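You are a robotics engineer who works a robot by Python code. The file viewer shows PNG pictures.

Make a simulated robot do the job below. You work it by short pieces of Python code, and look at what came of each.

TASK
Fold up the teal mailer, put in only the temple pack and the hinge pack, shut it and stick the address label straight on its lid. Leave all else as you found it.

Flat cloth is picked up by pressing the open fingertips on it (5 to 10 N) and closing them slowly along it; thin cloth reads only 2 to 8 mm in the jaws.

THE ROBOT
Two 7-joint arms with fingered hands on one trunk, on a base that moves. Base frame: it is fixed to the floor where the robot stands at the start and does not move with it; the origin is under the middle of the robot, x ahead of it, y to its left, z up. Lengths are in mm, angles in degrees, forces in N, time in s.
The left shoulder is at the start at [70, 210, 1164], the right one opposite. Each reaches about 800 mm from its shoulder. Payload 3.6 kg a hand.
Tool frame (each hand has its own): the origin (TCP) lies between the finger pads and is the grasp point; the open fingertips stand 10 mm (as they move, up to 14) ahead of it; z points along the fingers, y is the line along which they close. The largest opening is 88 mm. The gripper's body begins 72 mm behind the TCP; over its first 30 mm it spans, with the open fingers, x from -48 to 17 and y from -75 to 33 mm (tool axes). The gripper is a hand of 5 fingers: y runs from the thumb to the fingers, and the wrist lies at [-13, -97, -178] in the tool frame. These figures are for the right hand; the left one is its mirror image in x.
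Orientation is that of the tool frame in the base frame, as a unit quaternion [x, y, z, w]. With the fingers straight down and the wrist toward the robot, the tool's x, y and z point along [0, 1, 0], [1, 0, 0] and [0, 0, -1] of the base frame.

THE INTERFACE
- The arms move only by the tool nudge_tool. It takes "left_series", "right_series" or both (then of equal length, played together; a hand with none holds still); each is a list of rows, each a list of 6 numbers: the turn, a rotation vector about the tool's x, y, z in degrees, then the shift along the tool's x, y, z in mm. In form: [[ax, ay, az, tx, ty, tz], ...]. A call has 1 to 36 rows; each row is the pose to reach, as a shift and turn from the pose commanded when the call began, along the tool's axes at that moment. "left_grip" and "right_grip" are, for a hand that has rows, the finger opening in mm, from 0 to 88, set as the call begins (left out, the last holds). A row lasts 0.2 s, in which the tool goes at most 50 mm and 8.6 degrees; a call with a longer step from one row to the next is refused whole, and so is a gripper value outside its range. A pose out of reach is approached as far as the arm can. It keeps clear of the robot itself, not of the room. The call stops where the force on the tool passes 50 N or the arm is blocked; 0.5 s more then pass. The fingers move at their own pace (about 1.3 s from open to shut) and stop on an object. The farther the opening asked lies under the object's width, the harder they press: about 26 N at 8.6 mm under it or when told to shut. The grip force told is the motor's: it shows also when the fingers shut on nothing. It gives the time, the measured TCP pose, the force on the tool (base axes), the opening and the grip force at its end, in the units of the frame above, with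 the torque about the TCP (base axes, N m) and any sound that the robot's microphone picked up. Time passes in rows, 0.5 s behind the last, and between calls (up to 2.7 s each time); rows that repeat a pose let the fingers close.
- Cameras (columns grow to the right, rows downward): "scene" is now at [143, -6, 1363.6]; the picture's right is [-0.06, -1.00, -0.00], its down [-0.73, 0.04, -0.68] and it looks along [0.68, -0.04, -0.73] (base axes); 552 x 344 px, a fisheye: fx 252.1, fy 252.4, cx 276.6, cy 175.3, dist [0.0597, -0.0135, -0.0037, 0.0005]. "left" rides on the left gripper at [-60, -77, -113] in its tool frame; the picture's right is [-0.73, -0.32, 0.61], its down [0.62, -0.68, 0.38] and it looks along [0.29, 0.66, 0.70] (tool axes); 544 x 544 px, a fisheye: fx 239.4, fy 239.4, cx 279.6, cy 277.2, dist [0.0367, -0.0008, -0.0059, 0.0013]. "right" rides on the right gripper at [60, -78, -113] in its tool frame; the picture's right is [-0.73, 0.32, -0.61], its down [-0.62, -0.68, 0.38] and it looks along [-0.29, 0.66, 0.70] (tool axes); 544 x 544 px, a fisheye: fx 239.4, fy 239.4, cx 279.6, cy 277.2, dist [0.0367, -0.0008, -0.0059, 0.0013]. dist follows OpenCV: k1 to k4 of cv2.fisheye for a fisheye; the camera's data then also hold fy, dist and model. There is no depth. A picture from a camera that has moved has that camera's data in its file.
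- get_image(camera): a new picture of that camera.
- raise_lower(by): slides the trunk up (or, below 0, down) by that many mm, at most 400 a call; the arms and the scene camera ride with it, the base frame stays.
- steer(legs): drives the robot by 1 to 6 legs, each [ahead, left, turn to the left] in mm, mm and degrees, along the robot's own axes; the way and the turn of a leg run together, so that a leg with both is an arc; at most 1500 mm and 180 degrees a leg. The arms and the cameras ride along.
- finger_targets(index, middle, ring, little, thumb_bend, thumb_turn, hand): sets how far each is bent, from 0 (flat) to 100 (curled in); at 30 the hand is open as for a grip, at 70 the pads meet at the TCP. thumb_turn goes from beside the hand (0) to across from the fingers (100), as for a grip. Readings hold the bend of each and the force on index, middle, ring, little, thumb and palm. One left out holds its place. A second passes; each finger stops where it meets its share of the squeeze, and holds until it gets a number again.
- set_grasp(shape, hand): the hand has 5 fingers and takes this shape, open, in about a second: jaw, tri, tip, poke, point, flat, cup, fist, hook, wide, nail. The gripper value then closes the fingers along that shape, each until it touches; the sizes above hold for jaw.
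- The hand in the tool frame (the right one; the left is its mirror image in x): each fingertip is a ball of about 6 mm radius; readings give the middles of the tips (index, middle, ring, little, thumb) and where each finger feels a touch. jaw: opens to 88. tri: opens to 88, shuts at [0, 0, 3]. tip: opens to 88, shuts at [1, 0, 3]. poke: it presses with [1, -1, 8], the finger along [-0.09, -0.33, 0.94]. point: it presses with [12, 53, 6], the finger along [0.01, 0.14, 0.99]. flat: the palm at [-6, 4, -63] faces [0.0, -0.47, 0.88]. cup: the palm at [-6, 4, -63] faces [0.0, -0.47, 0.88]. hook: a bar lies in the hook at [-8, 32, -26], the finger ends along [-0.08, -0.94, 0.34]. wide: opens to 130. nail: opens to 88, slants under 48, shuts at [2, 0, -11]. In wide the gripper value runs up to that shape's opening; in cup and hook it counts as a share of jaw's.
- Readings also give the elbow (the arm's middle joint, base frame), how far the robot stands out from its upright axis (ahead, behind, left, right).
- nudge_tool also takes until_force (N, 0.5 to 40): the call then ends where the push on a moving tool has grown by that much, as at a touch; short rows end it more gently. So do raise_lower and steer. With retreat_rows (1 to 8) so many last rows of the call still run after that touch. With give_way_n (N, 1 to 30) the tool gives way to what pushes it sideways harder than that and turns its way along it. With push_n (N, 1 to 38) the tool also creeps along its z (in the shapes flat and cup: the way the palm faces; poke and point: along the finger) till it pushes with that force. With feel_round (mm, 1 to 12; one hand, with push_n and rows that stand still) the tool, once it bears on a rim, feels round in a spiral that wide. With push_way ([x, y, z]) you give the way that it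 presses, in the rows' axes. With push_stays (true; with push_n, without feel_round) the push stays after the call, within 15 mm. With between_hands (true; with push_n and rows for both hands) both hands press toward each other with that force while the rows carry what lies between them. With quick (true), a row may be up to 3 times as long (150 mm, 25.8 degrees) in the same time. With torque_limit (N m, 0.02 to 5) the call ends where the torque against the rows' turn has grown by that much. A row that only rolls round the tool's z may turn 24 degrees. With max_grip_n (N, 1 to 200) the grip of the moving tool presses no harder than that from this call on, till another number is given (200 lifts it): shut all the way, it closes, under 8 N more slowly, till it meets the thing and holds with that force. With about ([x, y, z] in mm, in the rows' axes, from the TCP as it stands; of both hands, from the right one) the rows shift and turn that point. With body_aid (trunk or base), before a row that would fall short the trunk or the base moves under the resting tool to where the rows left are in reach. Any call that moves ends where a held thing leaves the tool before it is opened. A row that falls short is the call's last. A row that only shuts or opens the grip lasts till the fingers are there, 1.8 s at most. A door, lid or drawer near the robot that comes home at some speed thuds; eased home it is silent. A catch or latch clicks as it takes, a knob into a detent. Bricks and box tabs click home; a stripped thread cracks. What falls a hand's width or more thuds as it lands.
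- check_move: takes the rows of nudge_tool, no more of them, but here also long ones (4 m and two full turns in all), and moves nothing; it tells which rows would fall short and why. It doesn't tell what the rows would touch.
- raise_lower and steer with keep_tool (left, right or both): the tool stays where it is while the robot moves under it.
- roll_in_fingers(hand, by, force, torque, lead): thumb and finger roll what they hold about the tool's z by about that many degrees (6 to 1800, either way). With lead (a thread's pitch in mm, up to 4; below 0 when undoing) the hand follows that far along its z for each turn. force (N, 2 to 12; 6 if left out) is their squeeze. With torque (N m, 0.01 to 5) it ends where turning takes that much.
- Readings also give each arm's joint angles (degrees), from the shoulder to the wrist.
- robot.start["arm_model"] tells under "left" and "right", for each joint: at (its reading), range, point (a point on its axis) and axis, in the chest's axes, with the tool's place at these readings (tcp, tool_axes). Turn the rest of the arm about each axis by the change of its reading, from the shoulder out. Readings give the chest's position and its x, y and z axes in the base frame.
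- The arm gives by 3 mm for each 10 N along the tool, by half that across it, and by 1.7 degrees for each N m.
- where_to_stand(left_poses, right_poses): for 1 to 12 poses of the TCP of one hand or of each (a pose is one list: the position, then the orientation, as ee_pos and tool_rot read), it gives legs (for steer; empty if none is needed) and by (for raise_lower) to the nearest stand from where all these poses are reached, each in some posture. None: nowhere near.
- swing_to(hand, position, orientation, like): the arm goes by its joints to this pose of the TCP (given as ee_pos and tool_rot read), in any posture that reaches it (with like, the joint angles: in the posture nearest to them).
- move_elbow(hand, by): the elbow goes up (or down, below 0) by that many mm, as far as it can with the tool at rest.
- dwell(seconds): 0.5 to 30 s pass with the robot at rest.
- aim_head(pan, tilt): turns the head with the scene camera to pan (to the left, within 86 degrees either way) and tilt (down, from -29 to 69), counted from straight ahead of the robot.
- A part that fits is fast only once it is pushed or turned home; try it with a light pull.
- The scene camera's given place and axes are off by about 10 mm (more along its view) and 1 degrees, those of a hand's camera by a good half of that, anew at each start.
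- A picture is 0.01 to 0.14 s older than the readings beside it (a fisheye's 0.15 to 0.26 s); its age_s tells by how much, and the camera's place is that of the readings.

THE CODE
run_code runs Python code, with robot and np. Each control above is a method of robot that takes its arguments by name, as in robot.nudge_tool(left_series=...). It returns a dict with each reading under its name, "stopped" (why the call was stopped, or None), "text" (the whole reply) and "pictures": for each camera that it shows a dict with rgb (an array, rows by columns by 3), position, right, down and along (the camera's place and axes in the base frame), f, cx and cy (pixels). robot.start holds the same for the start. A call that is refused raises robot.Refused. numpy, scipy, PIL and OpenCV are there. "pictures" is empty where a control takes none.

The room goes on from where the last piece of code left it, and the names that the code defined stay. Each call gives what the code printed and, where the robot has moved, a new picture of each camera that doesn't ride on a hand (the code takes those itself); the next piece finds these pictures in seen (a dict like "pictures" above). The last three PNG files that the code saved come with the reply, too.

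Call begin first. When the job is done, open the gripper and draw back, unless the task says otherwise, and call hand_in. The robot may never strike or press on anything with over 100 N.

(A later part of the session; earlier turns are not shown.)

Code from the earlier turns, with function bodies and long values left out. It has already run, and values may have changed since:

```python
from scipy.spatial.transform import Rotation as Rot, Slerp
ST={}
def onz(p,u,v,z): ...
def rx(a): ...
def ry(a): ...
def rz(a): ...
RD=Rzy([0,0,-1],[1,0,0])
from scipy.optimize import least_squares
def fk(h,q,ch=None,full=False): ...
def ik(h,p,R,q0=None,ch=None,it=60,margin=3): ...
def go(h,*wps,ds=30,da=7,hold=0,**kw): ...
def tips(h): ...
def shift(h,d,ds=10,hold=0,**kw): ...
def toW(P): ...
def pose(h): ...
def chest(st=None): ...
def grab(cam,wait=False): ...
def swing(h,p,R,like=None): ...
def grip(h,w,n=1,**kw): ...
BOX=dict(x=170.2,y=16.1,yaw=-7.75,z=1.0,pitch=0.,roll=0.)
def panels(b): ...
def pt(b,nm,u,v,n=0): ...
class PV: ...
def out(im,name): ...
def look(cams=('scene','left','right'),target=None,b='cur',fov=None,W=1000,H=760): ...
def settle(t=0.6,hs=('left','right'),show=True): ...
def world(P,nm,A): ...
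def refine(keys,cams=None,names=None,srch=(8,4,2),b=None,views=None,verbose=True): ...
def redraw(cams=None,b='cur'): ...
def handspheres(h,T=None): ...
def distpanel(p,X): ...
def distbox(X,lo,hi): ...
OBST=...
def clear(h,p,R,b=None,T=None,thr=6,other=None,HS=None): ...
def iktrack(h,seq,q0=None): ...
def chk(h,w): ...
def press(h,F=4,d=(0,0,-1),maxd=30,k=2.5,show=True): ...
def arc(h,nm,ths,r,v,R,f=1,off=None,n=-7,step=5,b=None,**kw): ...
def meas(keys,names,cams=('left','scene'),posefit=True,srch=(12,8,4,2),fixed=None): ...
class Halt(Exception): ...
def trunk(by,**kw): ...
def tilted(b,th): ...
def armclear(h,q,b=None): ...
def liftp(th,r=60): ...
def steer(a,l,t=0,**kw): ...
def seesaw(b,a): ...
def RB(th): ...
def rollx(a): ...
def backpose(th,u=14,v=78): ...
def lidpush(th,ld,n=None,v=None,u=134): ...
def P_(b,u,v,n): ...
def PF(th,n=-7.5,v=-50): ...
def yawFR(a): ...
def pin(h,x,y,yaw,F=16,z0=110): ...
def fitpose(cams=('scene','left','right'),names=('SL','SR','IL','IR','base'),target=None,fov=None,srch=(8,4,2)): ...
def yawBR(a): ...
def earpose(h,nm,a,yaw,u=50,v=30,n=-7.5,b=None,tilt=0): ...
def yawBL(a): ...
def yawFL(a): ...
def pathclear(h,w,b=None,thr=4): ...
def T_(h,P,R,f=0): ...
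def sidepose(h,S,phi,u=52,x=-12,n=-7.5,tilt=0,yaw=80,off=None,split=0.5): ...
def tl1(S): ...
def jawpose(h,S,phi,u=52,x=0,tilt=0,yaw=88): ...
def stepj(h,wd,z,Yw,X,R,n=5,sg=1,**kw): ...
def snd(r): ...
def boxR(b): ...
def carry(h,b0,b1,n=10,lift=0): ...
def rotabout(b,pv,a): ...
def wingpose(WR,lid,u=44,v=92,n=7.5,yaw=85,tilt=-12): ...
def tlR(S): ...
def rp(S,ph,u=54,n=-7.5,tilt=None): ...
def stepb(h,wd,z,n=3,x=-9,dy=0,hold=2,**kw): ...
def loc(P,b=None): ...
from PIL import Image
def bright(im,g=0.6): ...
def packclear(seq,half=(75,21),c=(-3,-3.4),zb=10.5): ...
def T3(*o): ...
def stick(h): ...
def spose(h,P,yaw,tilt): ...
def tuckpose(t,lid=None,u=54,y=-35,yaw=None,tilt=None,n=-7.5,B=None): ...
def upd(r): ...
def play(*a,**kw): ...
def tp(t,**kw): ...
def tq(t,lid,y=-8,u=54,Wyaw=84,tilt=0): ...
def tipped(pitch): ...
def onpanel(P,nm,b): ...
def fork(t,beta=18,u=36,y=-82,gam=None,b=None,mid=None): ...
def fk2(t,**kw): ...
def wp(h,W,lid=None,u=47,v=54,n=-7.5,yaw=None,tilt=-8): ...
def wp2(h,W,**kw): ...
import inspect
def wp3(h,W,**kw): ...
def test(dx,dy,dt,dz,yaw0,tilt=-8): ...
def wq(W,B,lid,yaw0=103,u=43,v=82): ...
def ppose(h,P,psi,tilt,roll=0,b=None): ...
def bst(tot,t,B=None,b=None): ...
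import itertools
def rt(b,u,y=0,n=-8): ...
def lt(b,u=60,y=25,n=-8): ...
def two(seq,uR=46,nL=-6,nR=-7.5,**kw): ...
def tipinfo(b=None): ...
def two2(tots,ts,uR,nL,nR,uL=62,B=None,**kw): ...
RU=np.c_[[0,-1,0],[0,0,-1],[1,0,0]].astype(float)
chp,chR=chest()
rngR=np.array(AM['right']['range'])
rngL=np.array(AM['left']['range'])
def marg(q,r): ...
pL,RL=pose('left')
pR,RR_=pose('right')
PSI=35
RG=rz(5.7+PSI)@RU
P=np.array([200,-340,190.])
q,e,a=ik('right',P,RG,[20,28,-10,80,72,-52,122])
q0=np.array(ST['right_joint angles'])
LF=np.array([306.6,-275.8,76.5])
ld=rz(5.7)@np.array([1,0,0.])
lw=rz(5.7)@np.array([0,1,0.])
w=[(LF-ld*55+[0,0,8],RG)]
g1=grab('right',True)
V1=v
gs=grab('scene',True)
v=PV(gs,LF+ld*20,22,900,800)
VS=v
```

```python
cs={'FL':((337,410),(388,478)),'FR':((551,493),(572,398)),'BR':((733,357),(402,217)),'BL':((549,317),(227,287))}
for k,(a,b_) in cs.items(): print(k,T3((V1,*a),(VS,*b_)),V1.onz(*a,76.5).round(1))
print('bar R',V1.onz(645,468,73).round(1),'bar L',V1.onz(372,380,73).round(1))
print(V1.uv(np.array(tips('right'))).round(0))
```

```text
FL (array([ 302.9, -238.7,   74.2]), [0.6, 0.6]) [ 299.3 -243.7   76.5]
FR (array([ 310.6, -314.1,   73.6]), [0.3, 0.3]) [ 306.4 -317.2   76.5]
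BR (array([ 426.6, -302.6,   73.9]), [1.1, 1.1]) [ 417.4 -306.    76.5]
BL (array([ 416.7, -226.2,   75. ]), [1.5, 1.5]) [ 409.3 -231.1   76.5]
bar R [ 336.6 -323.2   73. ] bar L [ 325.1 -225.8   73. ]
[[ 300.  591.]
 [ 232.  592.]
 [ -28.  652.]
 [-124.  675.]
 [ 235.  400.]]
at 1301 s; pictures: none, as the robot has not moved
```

```python
LC={'FL':np.array([302.9,-238.7,74.]),'FR':np.array([310.6,-314.1,74.]),'BR':np.array([425.6,-302.6,74.]),'BL':np.array([417.5,-226.8,74.])}
LF=(LC['FL']+LC['FR'])/2
grip('right',24,n=2)
w=[(LF-ld*30,RG),(LF+ld*9.5,RG)]
print([k for k in clear('right',*w[-1],thr=12)])
r=go('right',*w,ds=6,hold=3,until_force=2); print(r['stopped'])
T=np.array(tips('right')); print('tips depth,side,z',[((t-LF)@ld,(t-LF)@lw,t[2]-74) for t in T[[0,1,4]].round(1)])
g1=grab('right',True); v=PV(g1,LF+ld*20,55,1000,800); out(v.im,'a.png'); V1=v
gs=grab('scene',True); v=PV(gs,LF+ld*20,22,900,800); out(v.im,'b.png'); VS=v
gl=grab('left',True); v=PV(gl,LF+ld*20,25,900,700); out(v.im,'c.png')
```

```text
['disp/idx3:2', 'disp/mid3:12', 'label/th3:8']
t=1305.7
 right p=[ 315.1 -274.8   74.5] Fm=[0.4 0.  0.2] w=24.8 ff=[0.0, 0.0, 0.0, 0.0, 0.0, 0.0] q=[28, 34, -25, 63, 84, -45, 121]
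None
tips depth,side,z [(np.float64(15.314388320559706), np.float64(-4.14149856538716), np.float64(-17.6)), (np.float64(6.406504186003202), np.float64(8.304769961577694), np.float64(-17.6)), (np.float64(11.004552794035956), np.float64(3.021972502071241), np.float64(19.400000000000006))]
at 1307 s; pictures: scene, a.png, b.png, c.png
```

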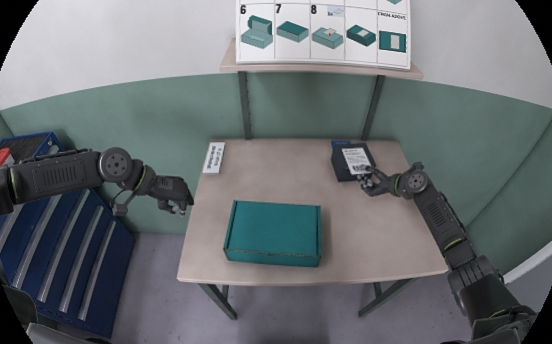

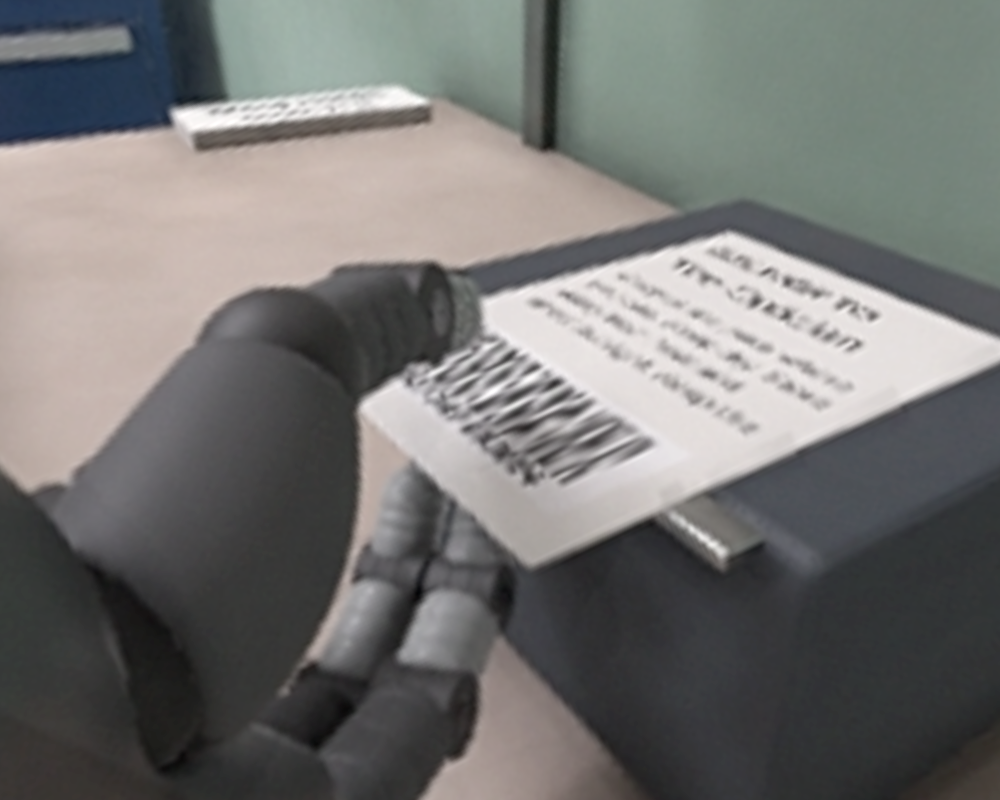

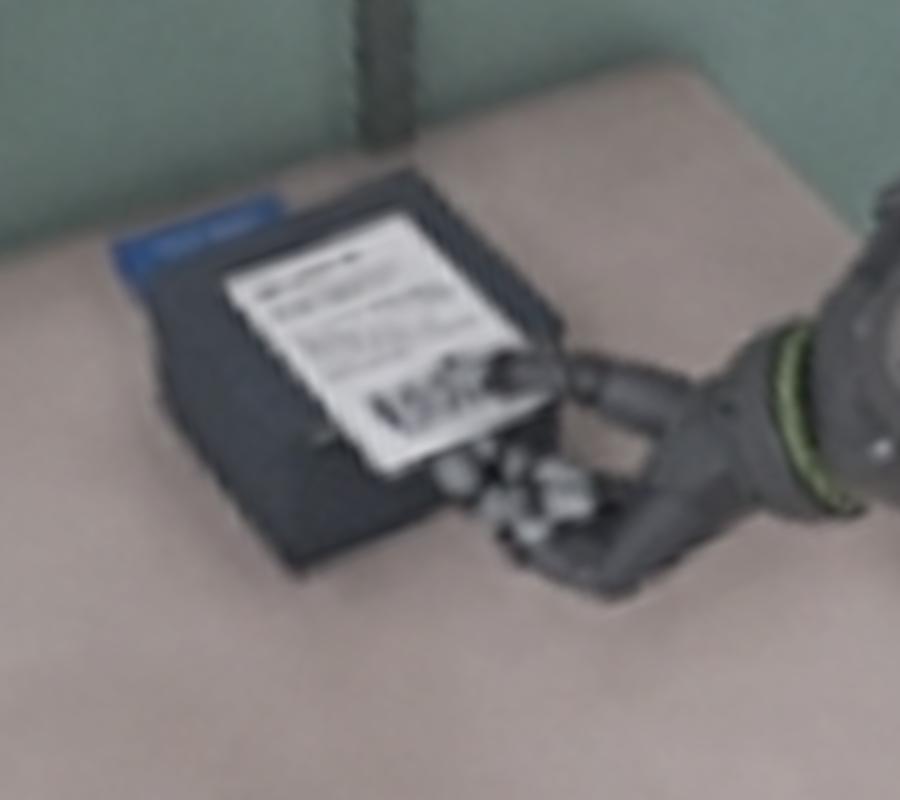

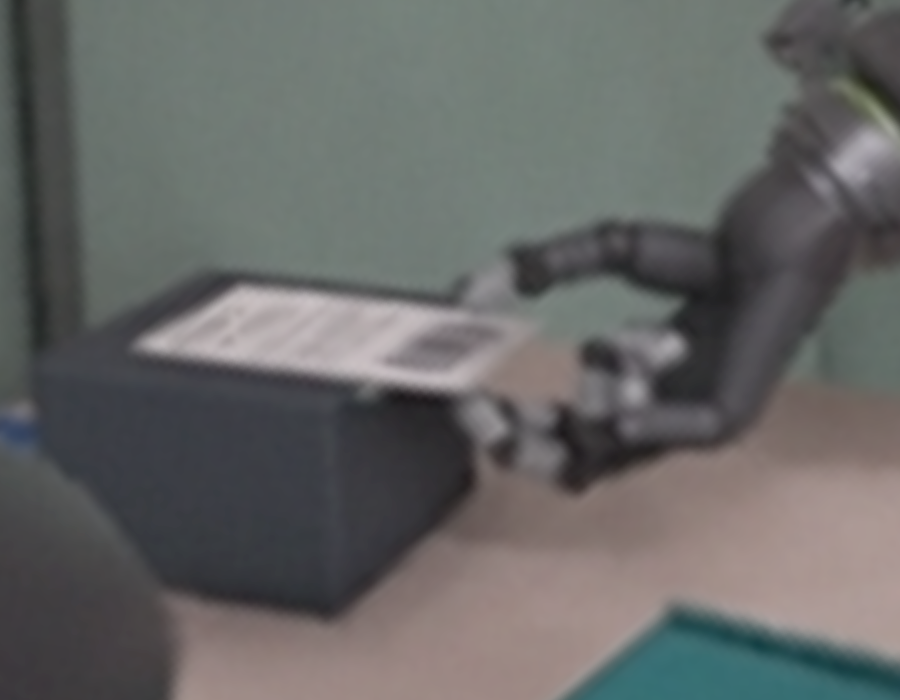

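```python
print(V1.uv(np.array([LC[k] for k in ('FL','FR','BL')])).round(0),'seen (359,408),(531,569),(730,231)')
for i in range(3):
    r=grip('right',0,n=5,max_grip_n=9); print(ST['right_gripper_width'],ST['right_finger forces'],ST['right_fingertips'][0],ST['right_fingertips'][1],ST['right_fingertips'][4])
    if ST['right_finger forces'][4]>2: break
settle()
g1=grab('right',True); v=PV(g1,LF+ld*20,55,1000,800); out(v.im,'a.png'); V1=v
gl=grab('left',True); v=PV(gl,LF+ld*20,25,900,700); out(v.im,'c.png')
```

```text
[[301. 346.]
 [533. 560.]
 [735. 230.]] seen (359,408),(531,569),(730,231)
0.0 [2.3, 5.6, 0.0, 0.0, 8.5, 0.0] [7.1, 3.7, 2.1] [-6.9, 3.9, 4.6] [0.3, -5.2, 3.0]
t=1310.2
 left p=[111.4 211.9 152.8] Fm=[-0.   0.1  0.3] w=0.3 ff=[0.0, 0.0, 0.0, 0.0, 0.1, 0.0] q=[101, 64, -126, 109, 118, -36, -53]
 right p=[ 315.2 -274.8   74.5] Fm=[ 0.1 -0.1  0.8] w=0.0 ff=[2.2, 5.6, 0.1, 0.1, 8.5, 0.1] q=[28, 34, -25, 63, 84, -45, 121]
  * right_touch: [[7.4, 0.2, 1.8], [-7.3, -0.2, 2.9], None, None, [-0.4, -1.6, 3.7]]
at 1311 s; pictures: scene, a.png, c.png
```

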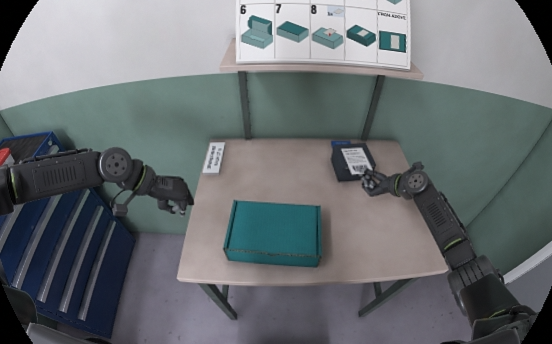

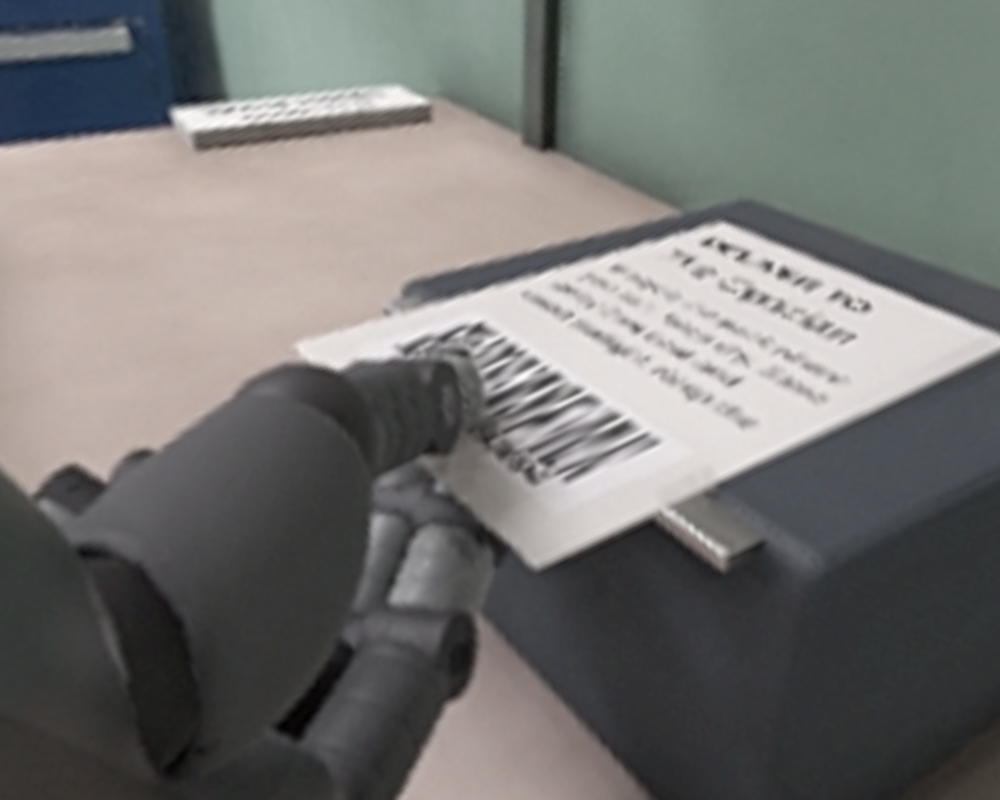

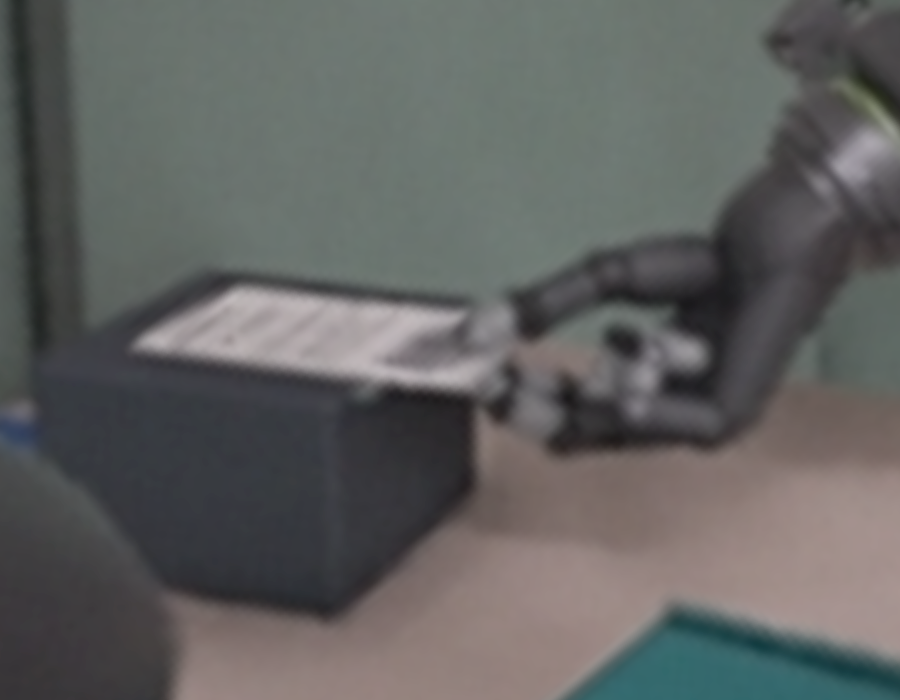

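```python
def lab_look(tgt=None,fov=60):
    global V1,VL,VS
    p,R=pose('right'); tgt=p+R@np.array([20,0,35.]) if tgt is None else tgt
    V1=PV(grab('right',True),tgt,fov,1000,800); out(V1.im,'a.png')
    g=grab('left',True); VL=PV(g,tgt,min(80,2*np.degrees(np.arctan(130/np.linalg.norm(g['position']-tgt)))),900,700); out(VL.im,'b.png')
    g=grab('scene',True); VS=PV(g,tgt,2*np.degrees(np.arctan(150/np.linalg.norm(g['position']-tgt))),900,700); out(VS.im,'c.png')
for d in ([0,0,3],[0,0,3],[0,0,4]):
    r=shift('right',d,ds=1.5,hold=2,until_force=4,quiet=True); print(r['stopped'],pose('right')[0].round(1),settle(show=False)['right'].round(1),ST['right_finger forces'],snd(r))
    if r['stopped']: break
lab_look()
```

```text
None [ 315.9 -275.6   79.4] [ 0.3 -0.1  0.2] [2.1, 7.2, 0.0, 0.1, 9.6, 0.0] None
None [ 316.3 -275.4   81.7] [-0.2  0.3  0. ] [2.8, 6.8, 0.1, 0.1, 9.6, 0.0] None
None [ 317.8 -275.2   85.3] [ 0.1 -0.1  0.1] [2.9, 6.7, 0.1, 0.0, 9.7, 0.0] None
at 1318 s; pictures: scene, a.png, b.png, c.png
```

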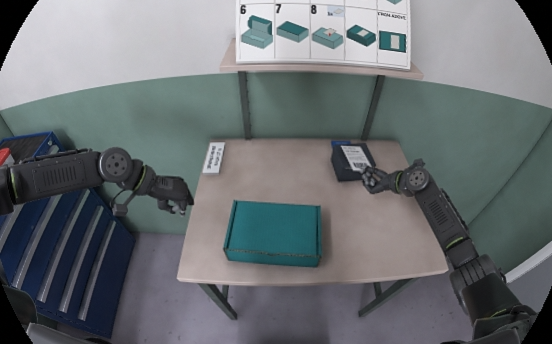

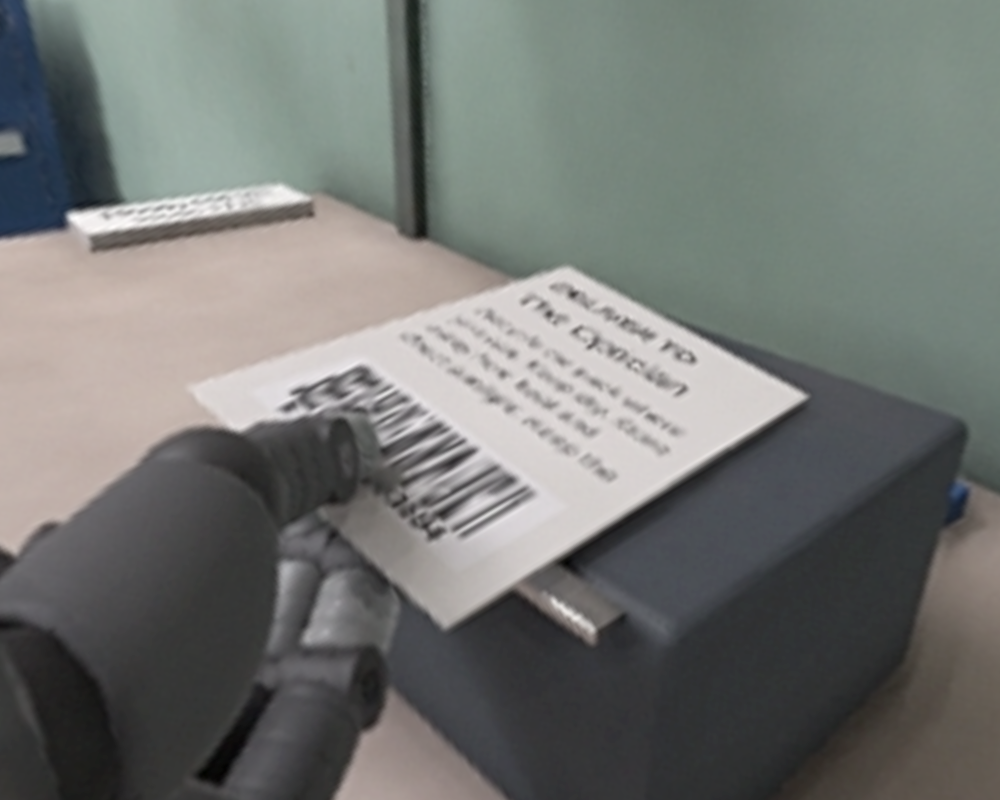

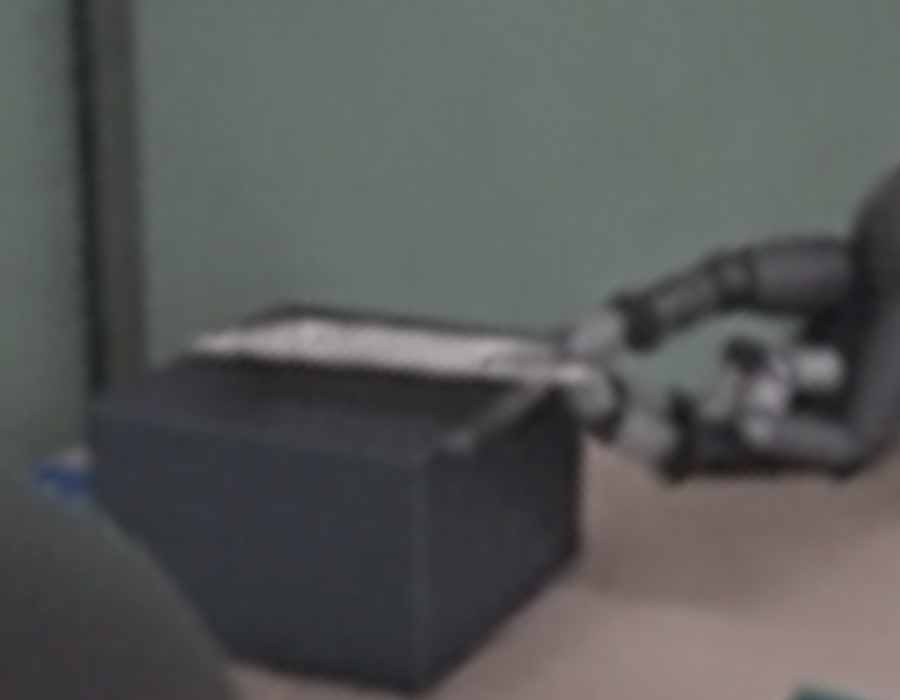

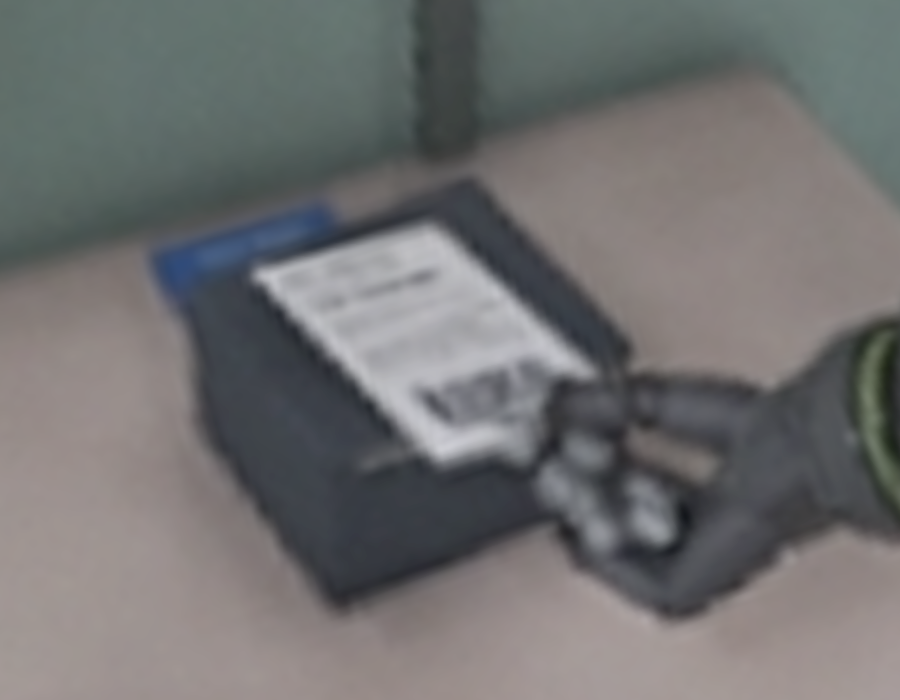

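```python
p,R=pose('right')
w=[(p-ld*15+[0,0,25],R),(np.array([215,-260,150.]),R)]
r=go('right',*w,ds=10,hold=3); settle()
lab_look(fov=62)
```

```text
t=1321.0
 right p=[ 214.1 -258.7  150.5] Fm=[-0.3 -0.2  0.2] w=0.0 ff=[3.4, 6.4, 0.0, 0.0, 9.8, 0.0] q=[9, 53, -20, 103, 74, -41, 152]
  * right_touch: [[7.9, 1.3, 2.4], [-5.0, -1.5, 3.1], None, None, [-0.2, -0.9, 3.2]]
t=1321.6
 left p=[111.4 211.7 152.9] Fm=[ 0.3  0.2 -0.2] w=0.3 ff=[0.1, 0.0, 0.1, 0.0, 0.0, 0.0] q=[100, 64, -126, 109, 118, -36, -53]
 right p=[ 214.1 -258.8  150.4] Fm=[ 0.1  0.1 -0.2] w=0.0 ff=[3.4, 6.4, 0.0, 0.0, 9.8, 0.0] q=[9, 53, -20, 103, 74, -41, 152]
  * right_touch: [[8.1, 1.2, 3.0], [-4.6, -0.9, 3.6], None, None, [0.0, -1.1, 3.1]]
at 1323 s; pictures: scene, a.png, b.png, c.png
```

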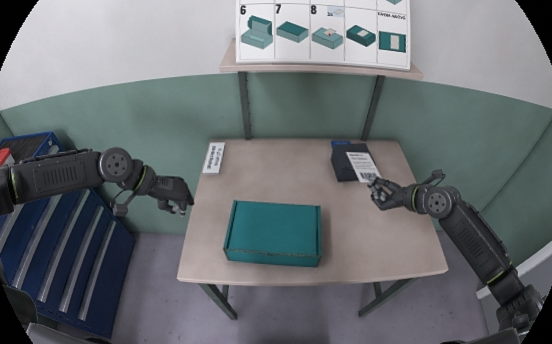

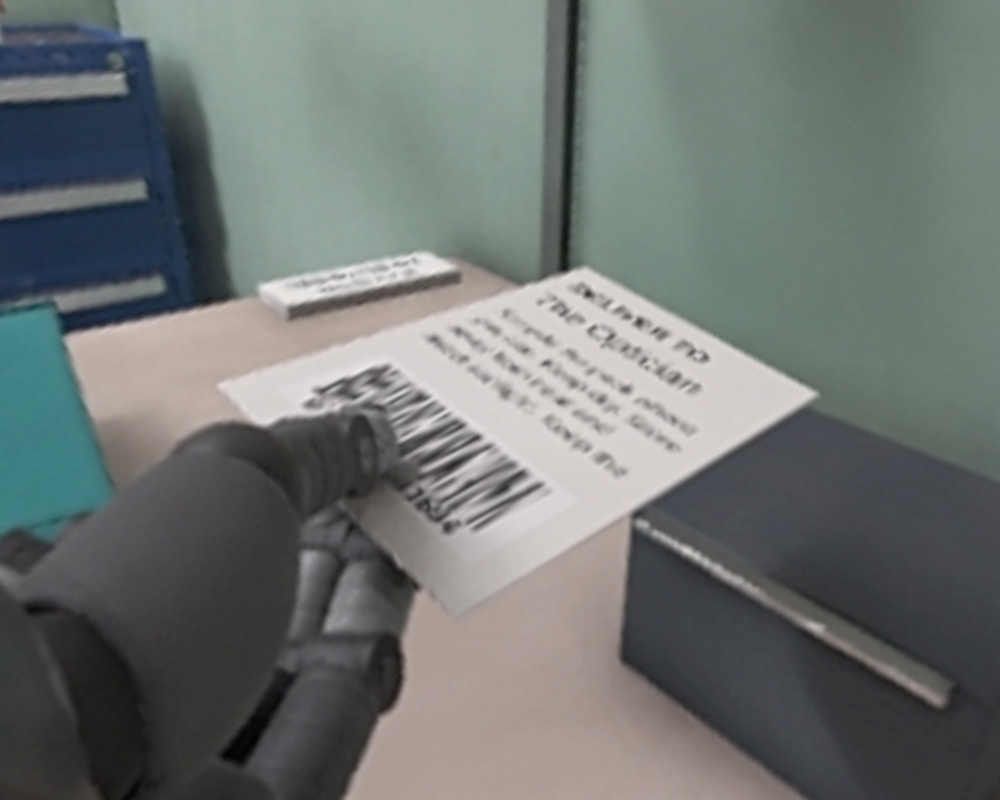

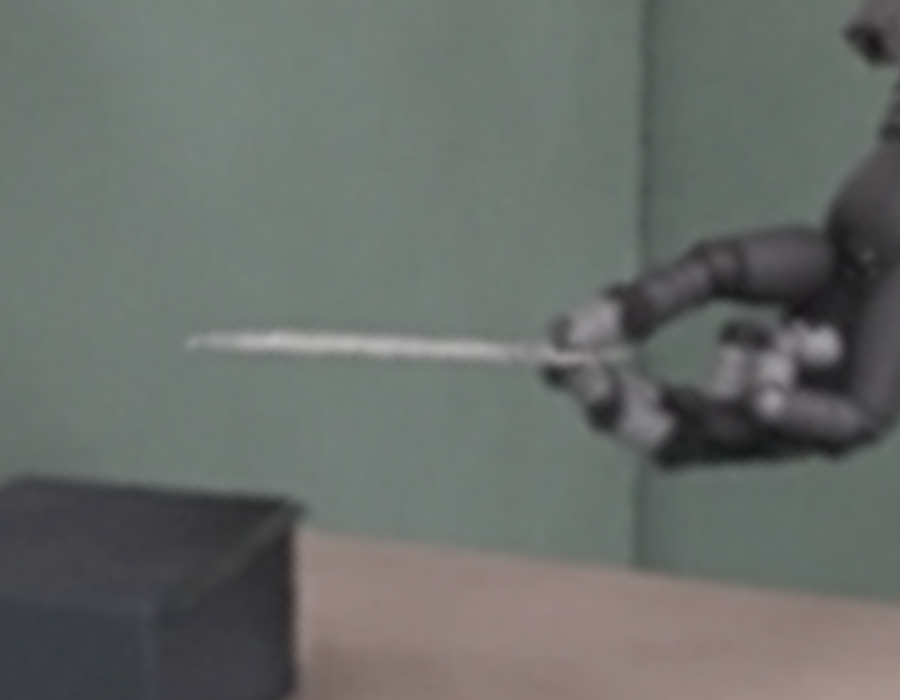

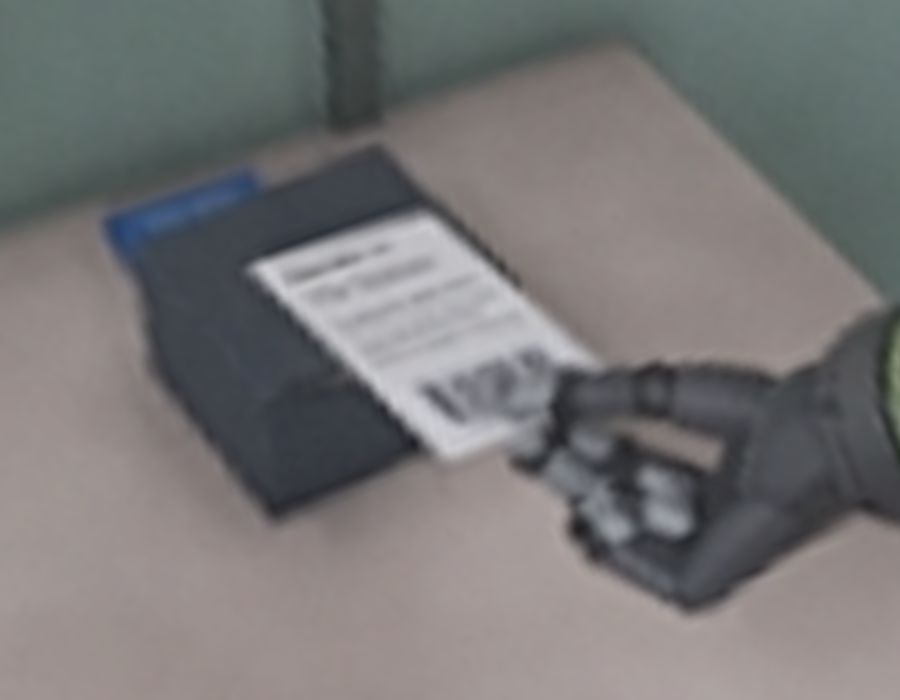

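```python
LWID,LLEN=76.0,115.3
LOC={'FL':np.array([0,LWID/2,0.]),'FR':np.array([0,-LWID/2,0.]),'BR':np.array([LLEN,-LWID/2,0.]),'BL':np.array([LLEN,LWID/2,0.])}
def labR(x): return rz(x[3])@ry(x[4])@rx(x[5])
def labfit(obs,x0):
    def f(x):
        R=labR(x); return np.concatenate([(v.uv((x[:3]+R@LOC[k])[None])[0]-np.array(uv))*wt for v,k,uv,wt in obs])
    s=least_squares(f,np.array(x0,float)); return s.x,s.fun
obs=[(V1,'FL',(218,384),1),(V1,'FR',(453,615),1),(V1,'BR',(820,393),1),(V1,'BL',(581,266),1),(VS,'FL',(444,462),.4),(VS,'BL',(248,268),.4),(VS,'BR',(426,211),.4),(VL,'BL',(185,346),.3)]
p,R=pose('right'); x0=np.r_[p-ld*9.5,5.7,0,0]
for o in (obs[:4],obs):
    x,e=labfit(o,x0); print(x.round(1),e.round(1)); print('  in tool',(R.T@(x[:3]-p)).round(1))
LP=R.T@(x[:3]-p); LR=R.T@labR(x)
nm,C,rr=handspheres('right'); 
for n_,c,r_ in zip(nm,C,rr):
    l=LR.T@(c-LP)
    if l[2]<0: print(n_,l.round(0),r_)
```

```text
[ 206.2 -261.5  151.6    8.4    0.4   10.3] [-2.1  0.1  1.   0.2 -2.9 -1.3  4.7  1. ]
  in tool [-3.  -1.1 -7.8]
[ 206.7 -260.6  150.9    8.3    0.2   10.4] [-0.3  0.6  0.6 -0.5 -4.4 -1.3  4.6  1.1  2.2  1.   1.6 -0.7  1.5  1.2  0.1 -2.2]
  in tool [-3.3 -0.4 -6.8]
idx1 [-40. -38. -16.] 9.0
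idx1 [-35. -36. -16.] 8.75
idx1 [-30. -33. -17.] 8.5
idx1 [-25. -30. -17.] 8.25
idx1 [-21. -27. -18.] 8.0
idx1 [-16. -25. -18.] 7.75
idx1 [-11. -22. -19.] 7.5
idx2 [-11. -22. -19.] 7.5
idx2 [ -7. -19. -17.] 7.25
idx2 [ -3. -16. -16.] 7.0
idx2 [  1. -13. -14.] 6.75
idx2 [  5. -11. -12.] 6.5
idx3 [  5. -11. -12.] 6.5
idx3 [ 9. -7. -9.] 6.25
idx3 [14. -4. -5.] 6.0
palm [-40. -38. -16.] 10.0
palm [-42. -39. -11.] 10.538461538461538
palm [-45. -39.  -7.] 11.076923076923077
palm [-47. -39.  -2.] 11.615384615384615
mid1 [-47. -28. -22.] 9.0
mid1 [-43. -25. -22.] 8.785714285714286
mid1 [-38. -23. -23.] 8.571428571428571
mid1 [-34. -20. -23.] 8.357142857142858
mid1 [-29. -18. -23.] 8.142857142857142
mid1 [-25. -16. -23.] 7.928571428571429
mid1 [-21. -13. -24.] 7.714285714285714
mid1 [-16. -11. -24.] 7.5
mid2 [-16. -11. -24.] 7.5
mid2 [-12.  -8. -22.] 7.25
mid2 [ -8.  -5. -19.] 7.0
mid2 [ -3.  -2. -17.] 6.75
mid2 [  1.   0. -14.] 6.5
mid3 [  1.   0. -14.] 6.5
mid3 [ 5.  3. -9.] 6.25
mid3 [ 8.  6. -5.] 6.0
palm [-47. -28. -22.] 10.0
palm [-49. -28. -17.] 10.538461538461538
palm [-52. -28. -12.] 11.076923076923077
palm [-54. -29.  -7.] 11.615384615384615
palm [-56. -29.  -3.] 12.153846153846153
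ring1 [-55. -16. -21.] 9.0
ring1 [-51. -13. -19.] 8.75
ring1 [-47. -10. -17.] 8.5
ring1 [-43.  -7. -15.] 8.25
ring1 [-38.  -4. -13.] 8.0
ring1 [-34.  -2. -11.] 7.75
ring1 [-30.   1. -10.] 7.5
ring2 [-30.   1. -10.] 7.5
ring2 [-32.   0.  -5.] 7.25
ring2 [-35.  -1.  -0.] 7.0
palm [-55. -16. -21.] 10.0
palm [-57. -17. -16.] 10.538461538461538
palm [-59. -17. -12.] 11.076923076923077
palm [-61. -18.  -7.] 11.615384615384615
palm [-63. -19.  -2.] 12.153846153846153
lit1 [-65.  -6. -17.] 9.0
lit1 [-61.  -3. -15.] 8.7
lit1 [-56.  -1. -14.] 8.4
lit1 [-52.   2. -12.] 8.1
lit1 [-48.   4. -11.] 7.8
lit1 [-43.   7.  -9.] 7.5
lit2 [-43.   7.  -9.] 7.5
lit2 [-46.   5.  -4.] 7.166666666666667
palm [-65.  -6. -17.] 10.0
palm [-67.  -7. -12.] 10.583333333333334
palm [-68.  -8.  -8.] 11.166666666666666
palm [-70.  -9.  -3.] 11.75
at 1323 s; pictures: none, as the robot has not moved
```

```python
YC=-15; XF=59.5; ZL=75.0
def laypose(al=16,dz=0,back=0,dyaw=0,b=None):
    b=b or BOX; Rl=rz(b['yaw']+dyaw)@ry(al); far=pt(b,'base',XF,YC,0); far[2]=ZL+dz
    o=far-Rl@np.array([LLEN,0,0])-rz(b['yaw'])@np.array([back,0,0]); Rt=Rl@LR.T
    return (o-Rt@LP,Rt)
x=laypose(); print(x[0].round(1),clear('right',*x,thr=10))
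res=[]
for dx,dy,dt,dz in itertools.product((-80,-30),(60,120,180),(0,-15,-25),(70,120)):
    ch=(chp+[dx,dy,dz],rz(dt)@chR); q=[0,10,0,110,30,-65,155]; m=99; E=0
    for x in (laypose(12,35),laypose(16,0,50),laypose()):
        q,e,a=ik('right',*x,q,ch,it=60); m=min(m,marg(q,rngR)); E+=e+a
    xl=ppose('left',pt(BOX,'lid',26,-15,-8),-55,0)
    ql,e,a=ik('left',*xl,[55,15,-80,70,60,-40,0],ch); E+=e+a
    if E<2: res.append((round(m),round(marg(ql,rngL)),dx,dy,dt,dz,q.round(0),ql.round(0)))
for x in sorted(res,key=lambda x:-min(x[0],x[1]))[:10]: print(*x)
print(chest()[0],chp,ST['trunk travel left (down, up)'])
```

```text
[ 77.8 -14.2 104.2] ['F/mid1:6', 'lid/mid1:8', 'tuck/mid1:8']
16 38 -80 180 -25 120 [ 12.  -5. -20.  77.  19. -62. 142.] [ 49.  15. -71.  50.  56. -33.  -2.]
15 15 -30 120 0 120 [-14.  -7.   1. 107.  12. -64. 144.] [ 50.  -8. -77.  37.  63. -34. -20.]
15 40 -30 120 -15 120 [ -6.  -8. -13.  97.  10. -64. 144.] [ 45.  17. -74.  64.  48. -36.   4.]
15 28 -30 180 -15 120 [ -4.  -2.  -9.  97.  19. -66. 141.] [ 48.   5. -75.  51.  49. -35.   3.]
14 33 -80 120 -15 120 [  4.  -9. -13.  86.  11. -63. 145.] [ 50.  10. -71.  46.  64. -33. -15.]
15 14 -80 180 -15 120 [  6.  -3.  -9.  87.  18. -65. 141.] [ 54.  -9. -68.  18.  74. -30. -32.]
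14 45 -30 120 -25 120 [ -0.  -9. -23.  89.  10. -64. 145.] [ 42.  31. -72.  76.  42. -36.  16.]
14 43 -30 180 -25 120 [  3.  -3. -19.  89.  19. -65. 141.] [ 45.  20. -73.  66.  41. -37.  16.]
12 48 -80 120 -25 120 [ 10. -11. -24.  77.  12. -61. 147.] [ 46.  27. -71.  62.  56. -33.   0.]
10 24 -80 60 0 70 [ -4. -13.  -6. 105.   2. -71. 152.] [ 56.   1. -74.  44.  72. -40. -26.]
[-332.02   -8.76  448.9 ] [-331.46   -8.51  451.6 ] [-806.0, 134.0]
at 1323 s; pictures: none, as the robot has not moved
```

```python
gs=VS.g
zf=toW(np.array([0,0,0.]))[2]; print('floor z',zf)
for uv in ((133,236),(100,290),(72,335),(40,335)): print(uv,np.round(onz(gs,*uv,zf)))
print(ST['stands out'],toW(np.array(ST['left_elbow'])).round(0),toW(np.array(ST['right_elbow'])).round(0))
```

```text
floor z -820.5
(133, 236) [ 518. 1002. -820.]
(100, 290) [  97. 1136. -820.]
(72, 335) [-247. 1274. -820.]
(40, 335) [-338. 1574. -820.]
[566.0, 267.0, 551.0, 525.0] [-110.  468.  461.] [-209. -457.  262.]
at 1323 s; pictures: none, as the robot has not moved
```

```python
trunk(112)
steer(-30,120,-15)
upd(robot.aim_head(pan=-5,tilt=52)); settle()
look(); refine('x y yaw',srch=(8,4,2)); redraw()
```

```text
chest [-332.48   -8.56  562.  ] None
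chest [-344.77  113.93  561.3 ] [142.8, 402.4, -29.8] None
t=1328.8
 left p=[140.2 206.5 263.8] Fm=[-0.1 -0.  -0.3] w=0.3 ff=[0.0, 0.0, 0.0, 0.0, 0.0, 0.0] q=[100, 65, -125, 109, 117, -36, -52]
 right p=[ 112.8 -272.8  262.8] Fm=[-0.   0.  -0.1] w=0.0 ff=[3.6, 6.3, 0.0, 0.0, 9.8, 0.0] q=[9, 53, -21, 104, 74, -41, 152]
  * right_touch: [[8.4, 0.6, 2.6], [-4.6, -0.5, 3.0], None, None, [0.7, -1.3, 2.4]]
{'x': 124.3, 'y': -4.7, 'yaw': -4.7} n [498, 344, 68] med 0.49
at 1329 s; pictures: scene, a.png, b.png, c.png
```

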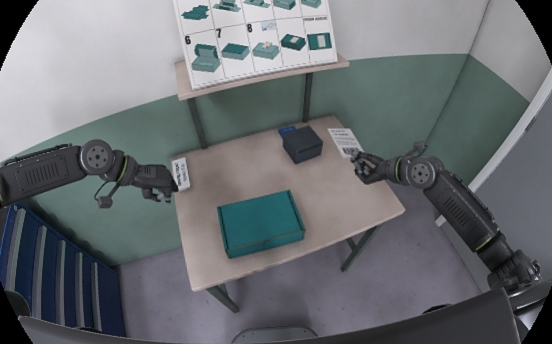

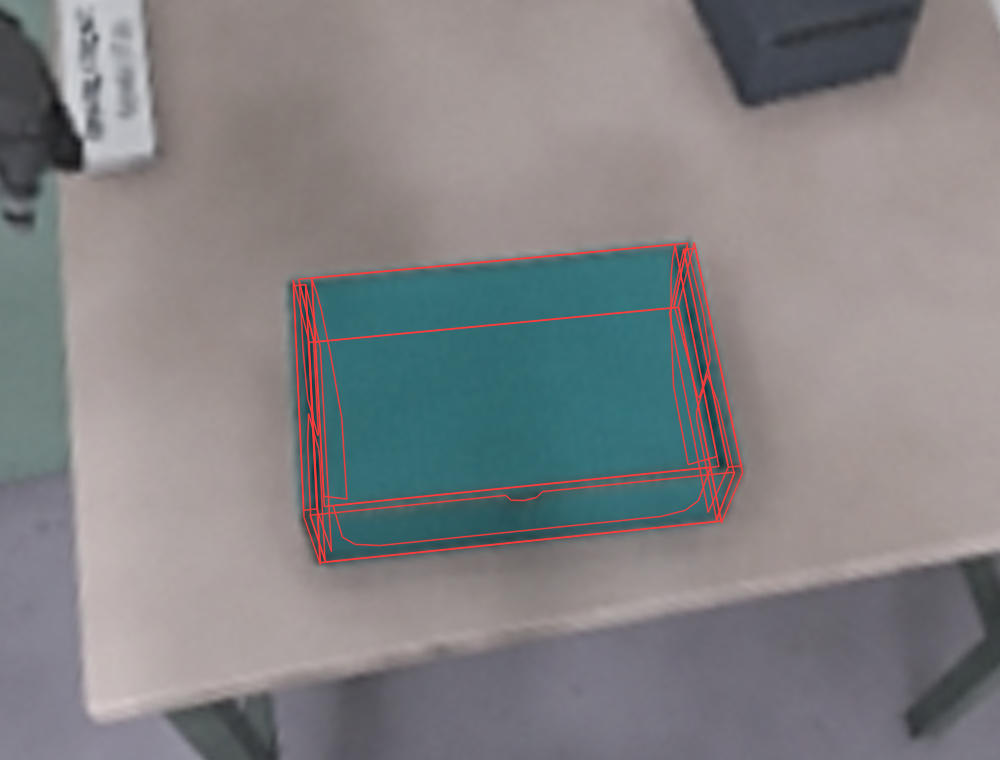

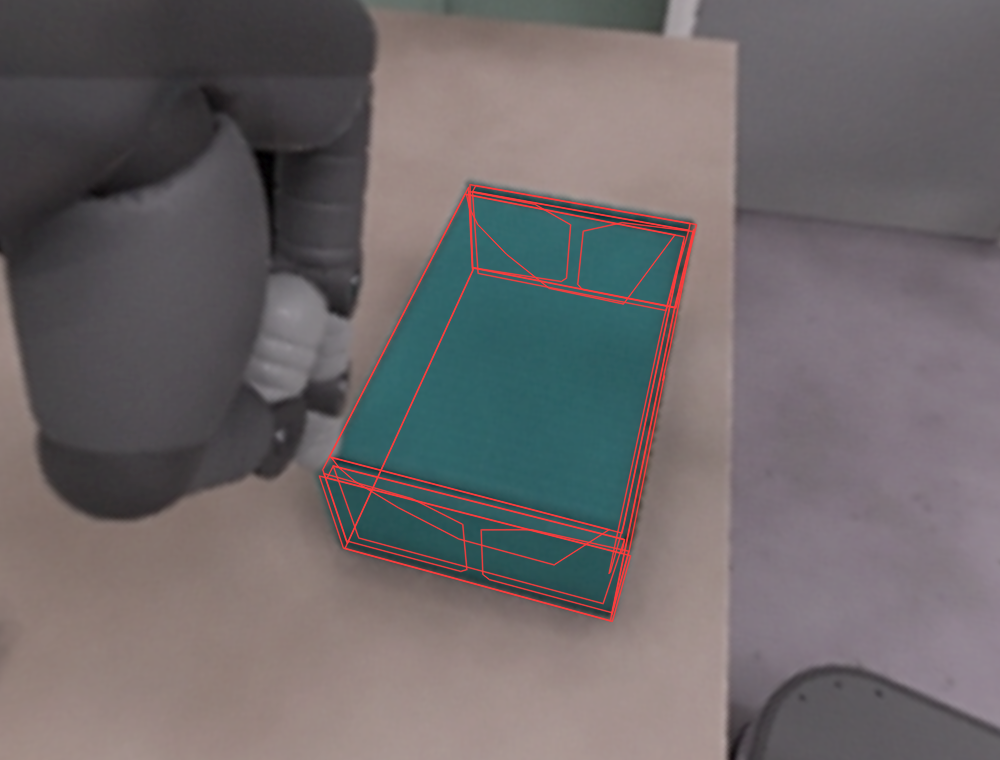

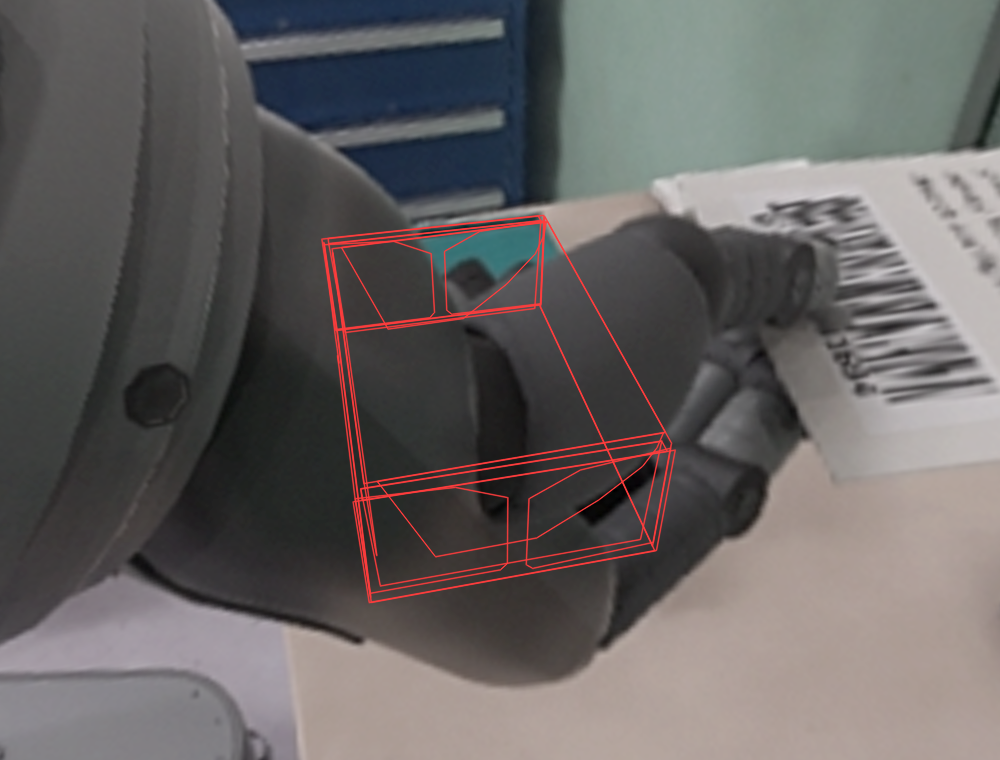

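```python
xh=laypose(16,22); p,R=pose('right')
w=[(np.array([80,-120,190.]),laypose(8,0)[1]),(xh[0]+[0,0,25],xh[1]),xh]
pathclear('right',w); chk('right',w)
go('right',*w,ds=18,da=5,hold=3)
xl=ppose('left',pt(BOX,'base',55,120,125),-60,0)
pathclear('left',[xl]); go('left',xl,ds=20,hold=2)
def labdraw(x,vs=None,names='abc'):
    from PIL import ImageDraw, Image
    for v,nm in zip(vs or (V1,VL,VS),names):
        im=v.draw(BOX) if False else v.im
        im=Image.fromarray(np.array(im)).convert('RGB'); d=ImageDraw.Draw(im)
        P=np.array([x[:3]+labR(x)@LOC[k] for k in ('FL','FR','BR','BL','FL')]); d.line([tuple(u) for u in v.uv(P)],fill=(255,0,0),width=1)
        P=panels(BOX)['lid']['pts']+[0,0,1]; P=np.vstack([P,P[:1]]); d.line([tuple(u) for u in v.uv(P)],fill=(255,255,0),width=1)
        out(im,nm+'.png')
def labpred():
    p,R=pose('right'); e=Rot.from_matrix(R@LR).as_euler('ZYX',degrees=True); return np.r_[p+R@LP,e]
def lab_look2():
    global V1,VL,VS
    tgt=pt(BOX,'base',0,-10,90)
    V1=PV(grab('right',True),tgt,80,1100,850); g=grab('left',True); VL=PV(g,tgt,65,1100,850); g=grab('scene',True); VS=PV(g,tgt,26,1100,850)
lab_look2(); labdraw(labpred()); print(labpred().round(1))
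```

```text
right path: []  []
every row is in reach
t=1333.9
 right p=[ 79.1 -17.5 125.7] Fm=[-0.   0.2 -0.2] w=0.0 ff=[3.0, 6.6, 0.0, 0.0, 9.6, 0.0] q=[-2, 9, -29, 106, 16, -67, 165]
  * right_touch: [[8.7, 1.7, 2.0], [-4.9, -1.4, 3.1], None, None, [-1.0, -1.1, 2.1]]
left path: []  []
t=1336.2
 left p=[190.1 111.  128.7] Fm=[ 0.9 -0.3 -0.2] w=0.3 ff=[0.0, 0.0, 0.0, 0.1, 0.1, 0.0] q=[76, 41, -118, 88, 68, -17, 13]
  * right_touch: [[8.4, 1.6, 1.9], [-4.8, -1.0, 2.9], None, None, [-1.0, -0.7, 3.1]]
Traceback (most recent call last):
  File "code248", line 21, in <module>
    lab_look2(); labdraw(labpred()); print(labpred().round(1))
                 ~~~~~~~^^^^^^^^^^^
  File "code248", line 14, in labdraw
    out(im,nm+'.png')
    ~~~^^^^^^^^^^^^^^
  File "code21", line 43, in out
    def out(im,name): Image.fromarray(im).save(name)
                      ~~~~~~~~~~~~~~~^^^^
TypeError: a bytes-like object is required, not 'Image'
at 1338 s; pictures: scene
```

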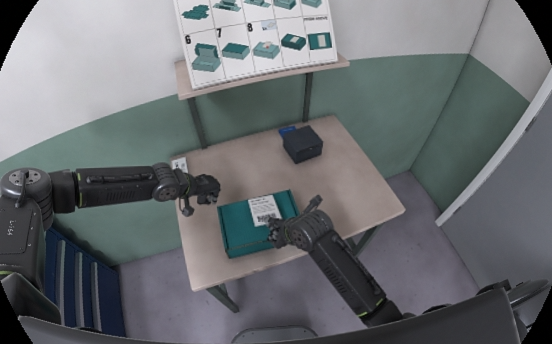

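```python
def labdraw(x,vs=None,names='abc'):
    from PIL import ImageDraw
    for v,nm in zip(vs or (V1,VL,VS),names):
        im=Image.fromarray(np.array(v.im)).convert('RGB'); d=ImageDraw.Draw(im)
        if x is not None:
            P=np.array([x[:3]+labR(x)@LOC[k] for k in ('FL','FR','BR','BL','FL')]); d.line([tuple(u) for u in v.uv(P)],fill=(255,0,0),width=1)
            P=panels(BOX)['lid']['pts']+[0,0,1]; P=np.vstack([P,P[:1]]); d.line([tuple(u) for u in v.uv(P)],fill=(255,255,0),width=1)
        im.save(nm+'.png')
labdraw(labpred()); print(labpred().round(1))
```

```text
[ 72.7 -17.1 129.2  -5.   16.1  -0.2]
at 1338 s; pictures: a.png, b.png, c.png
```

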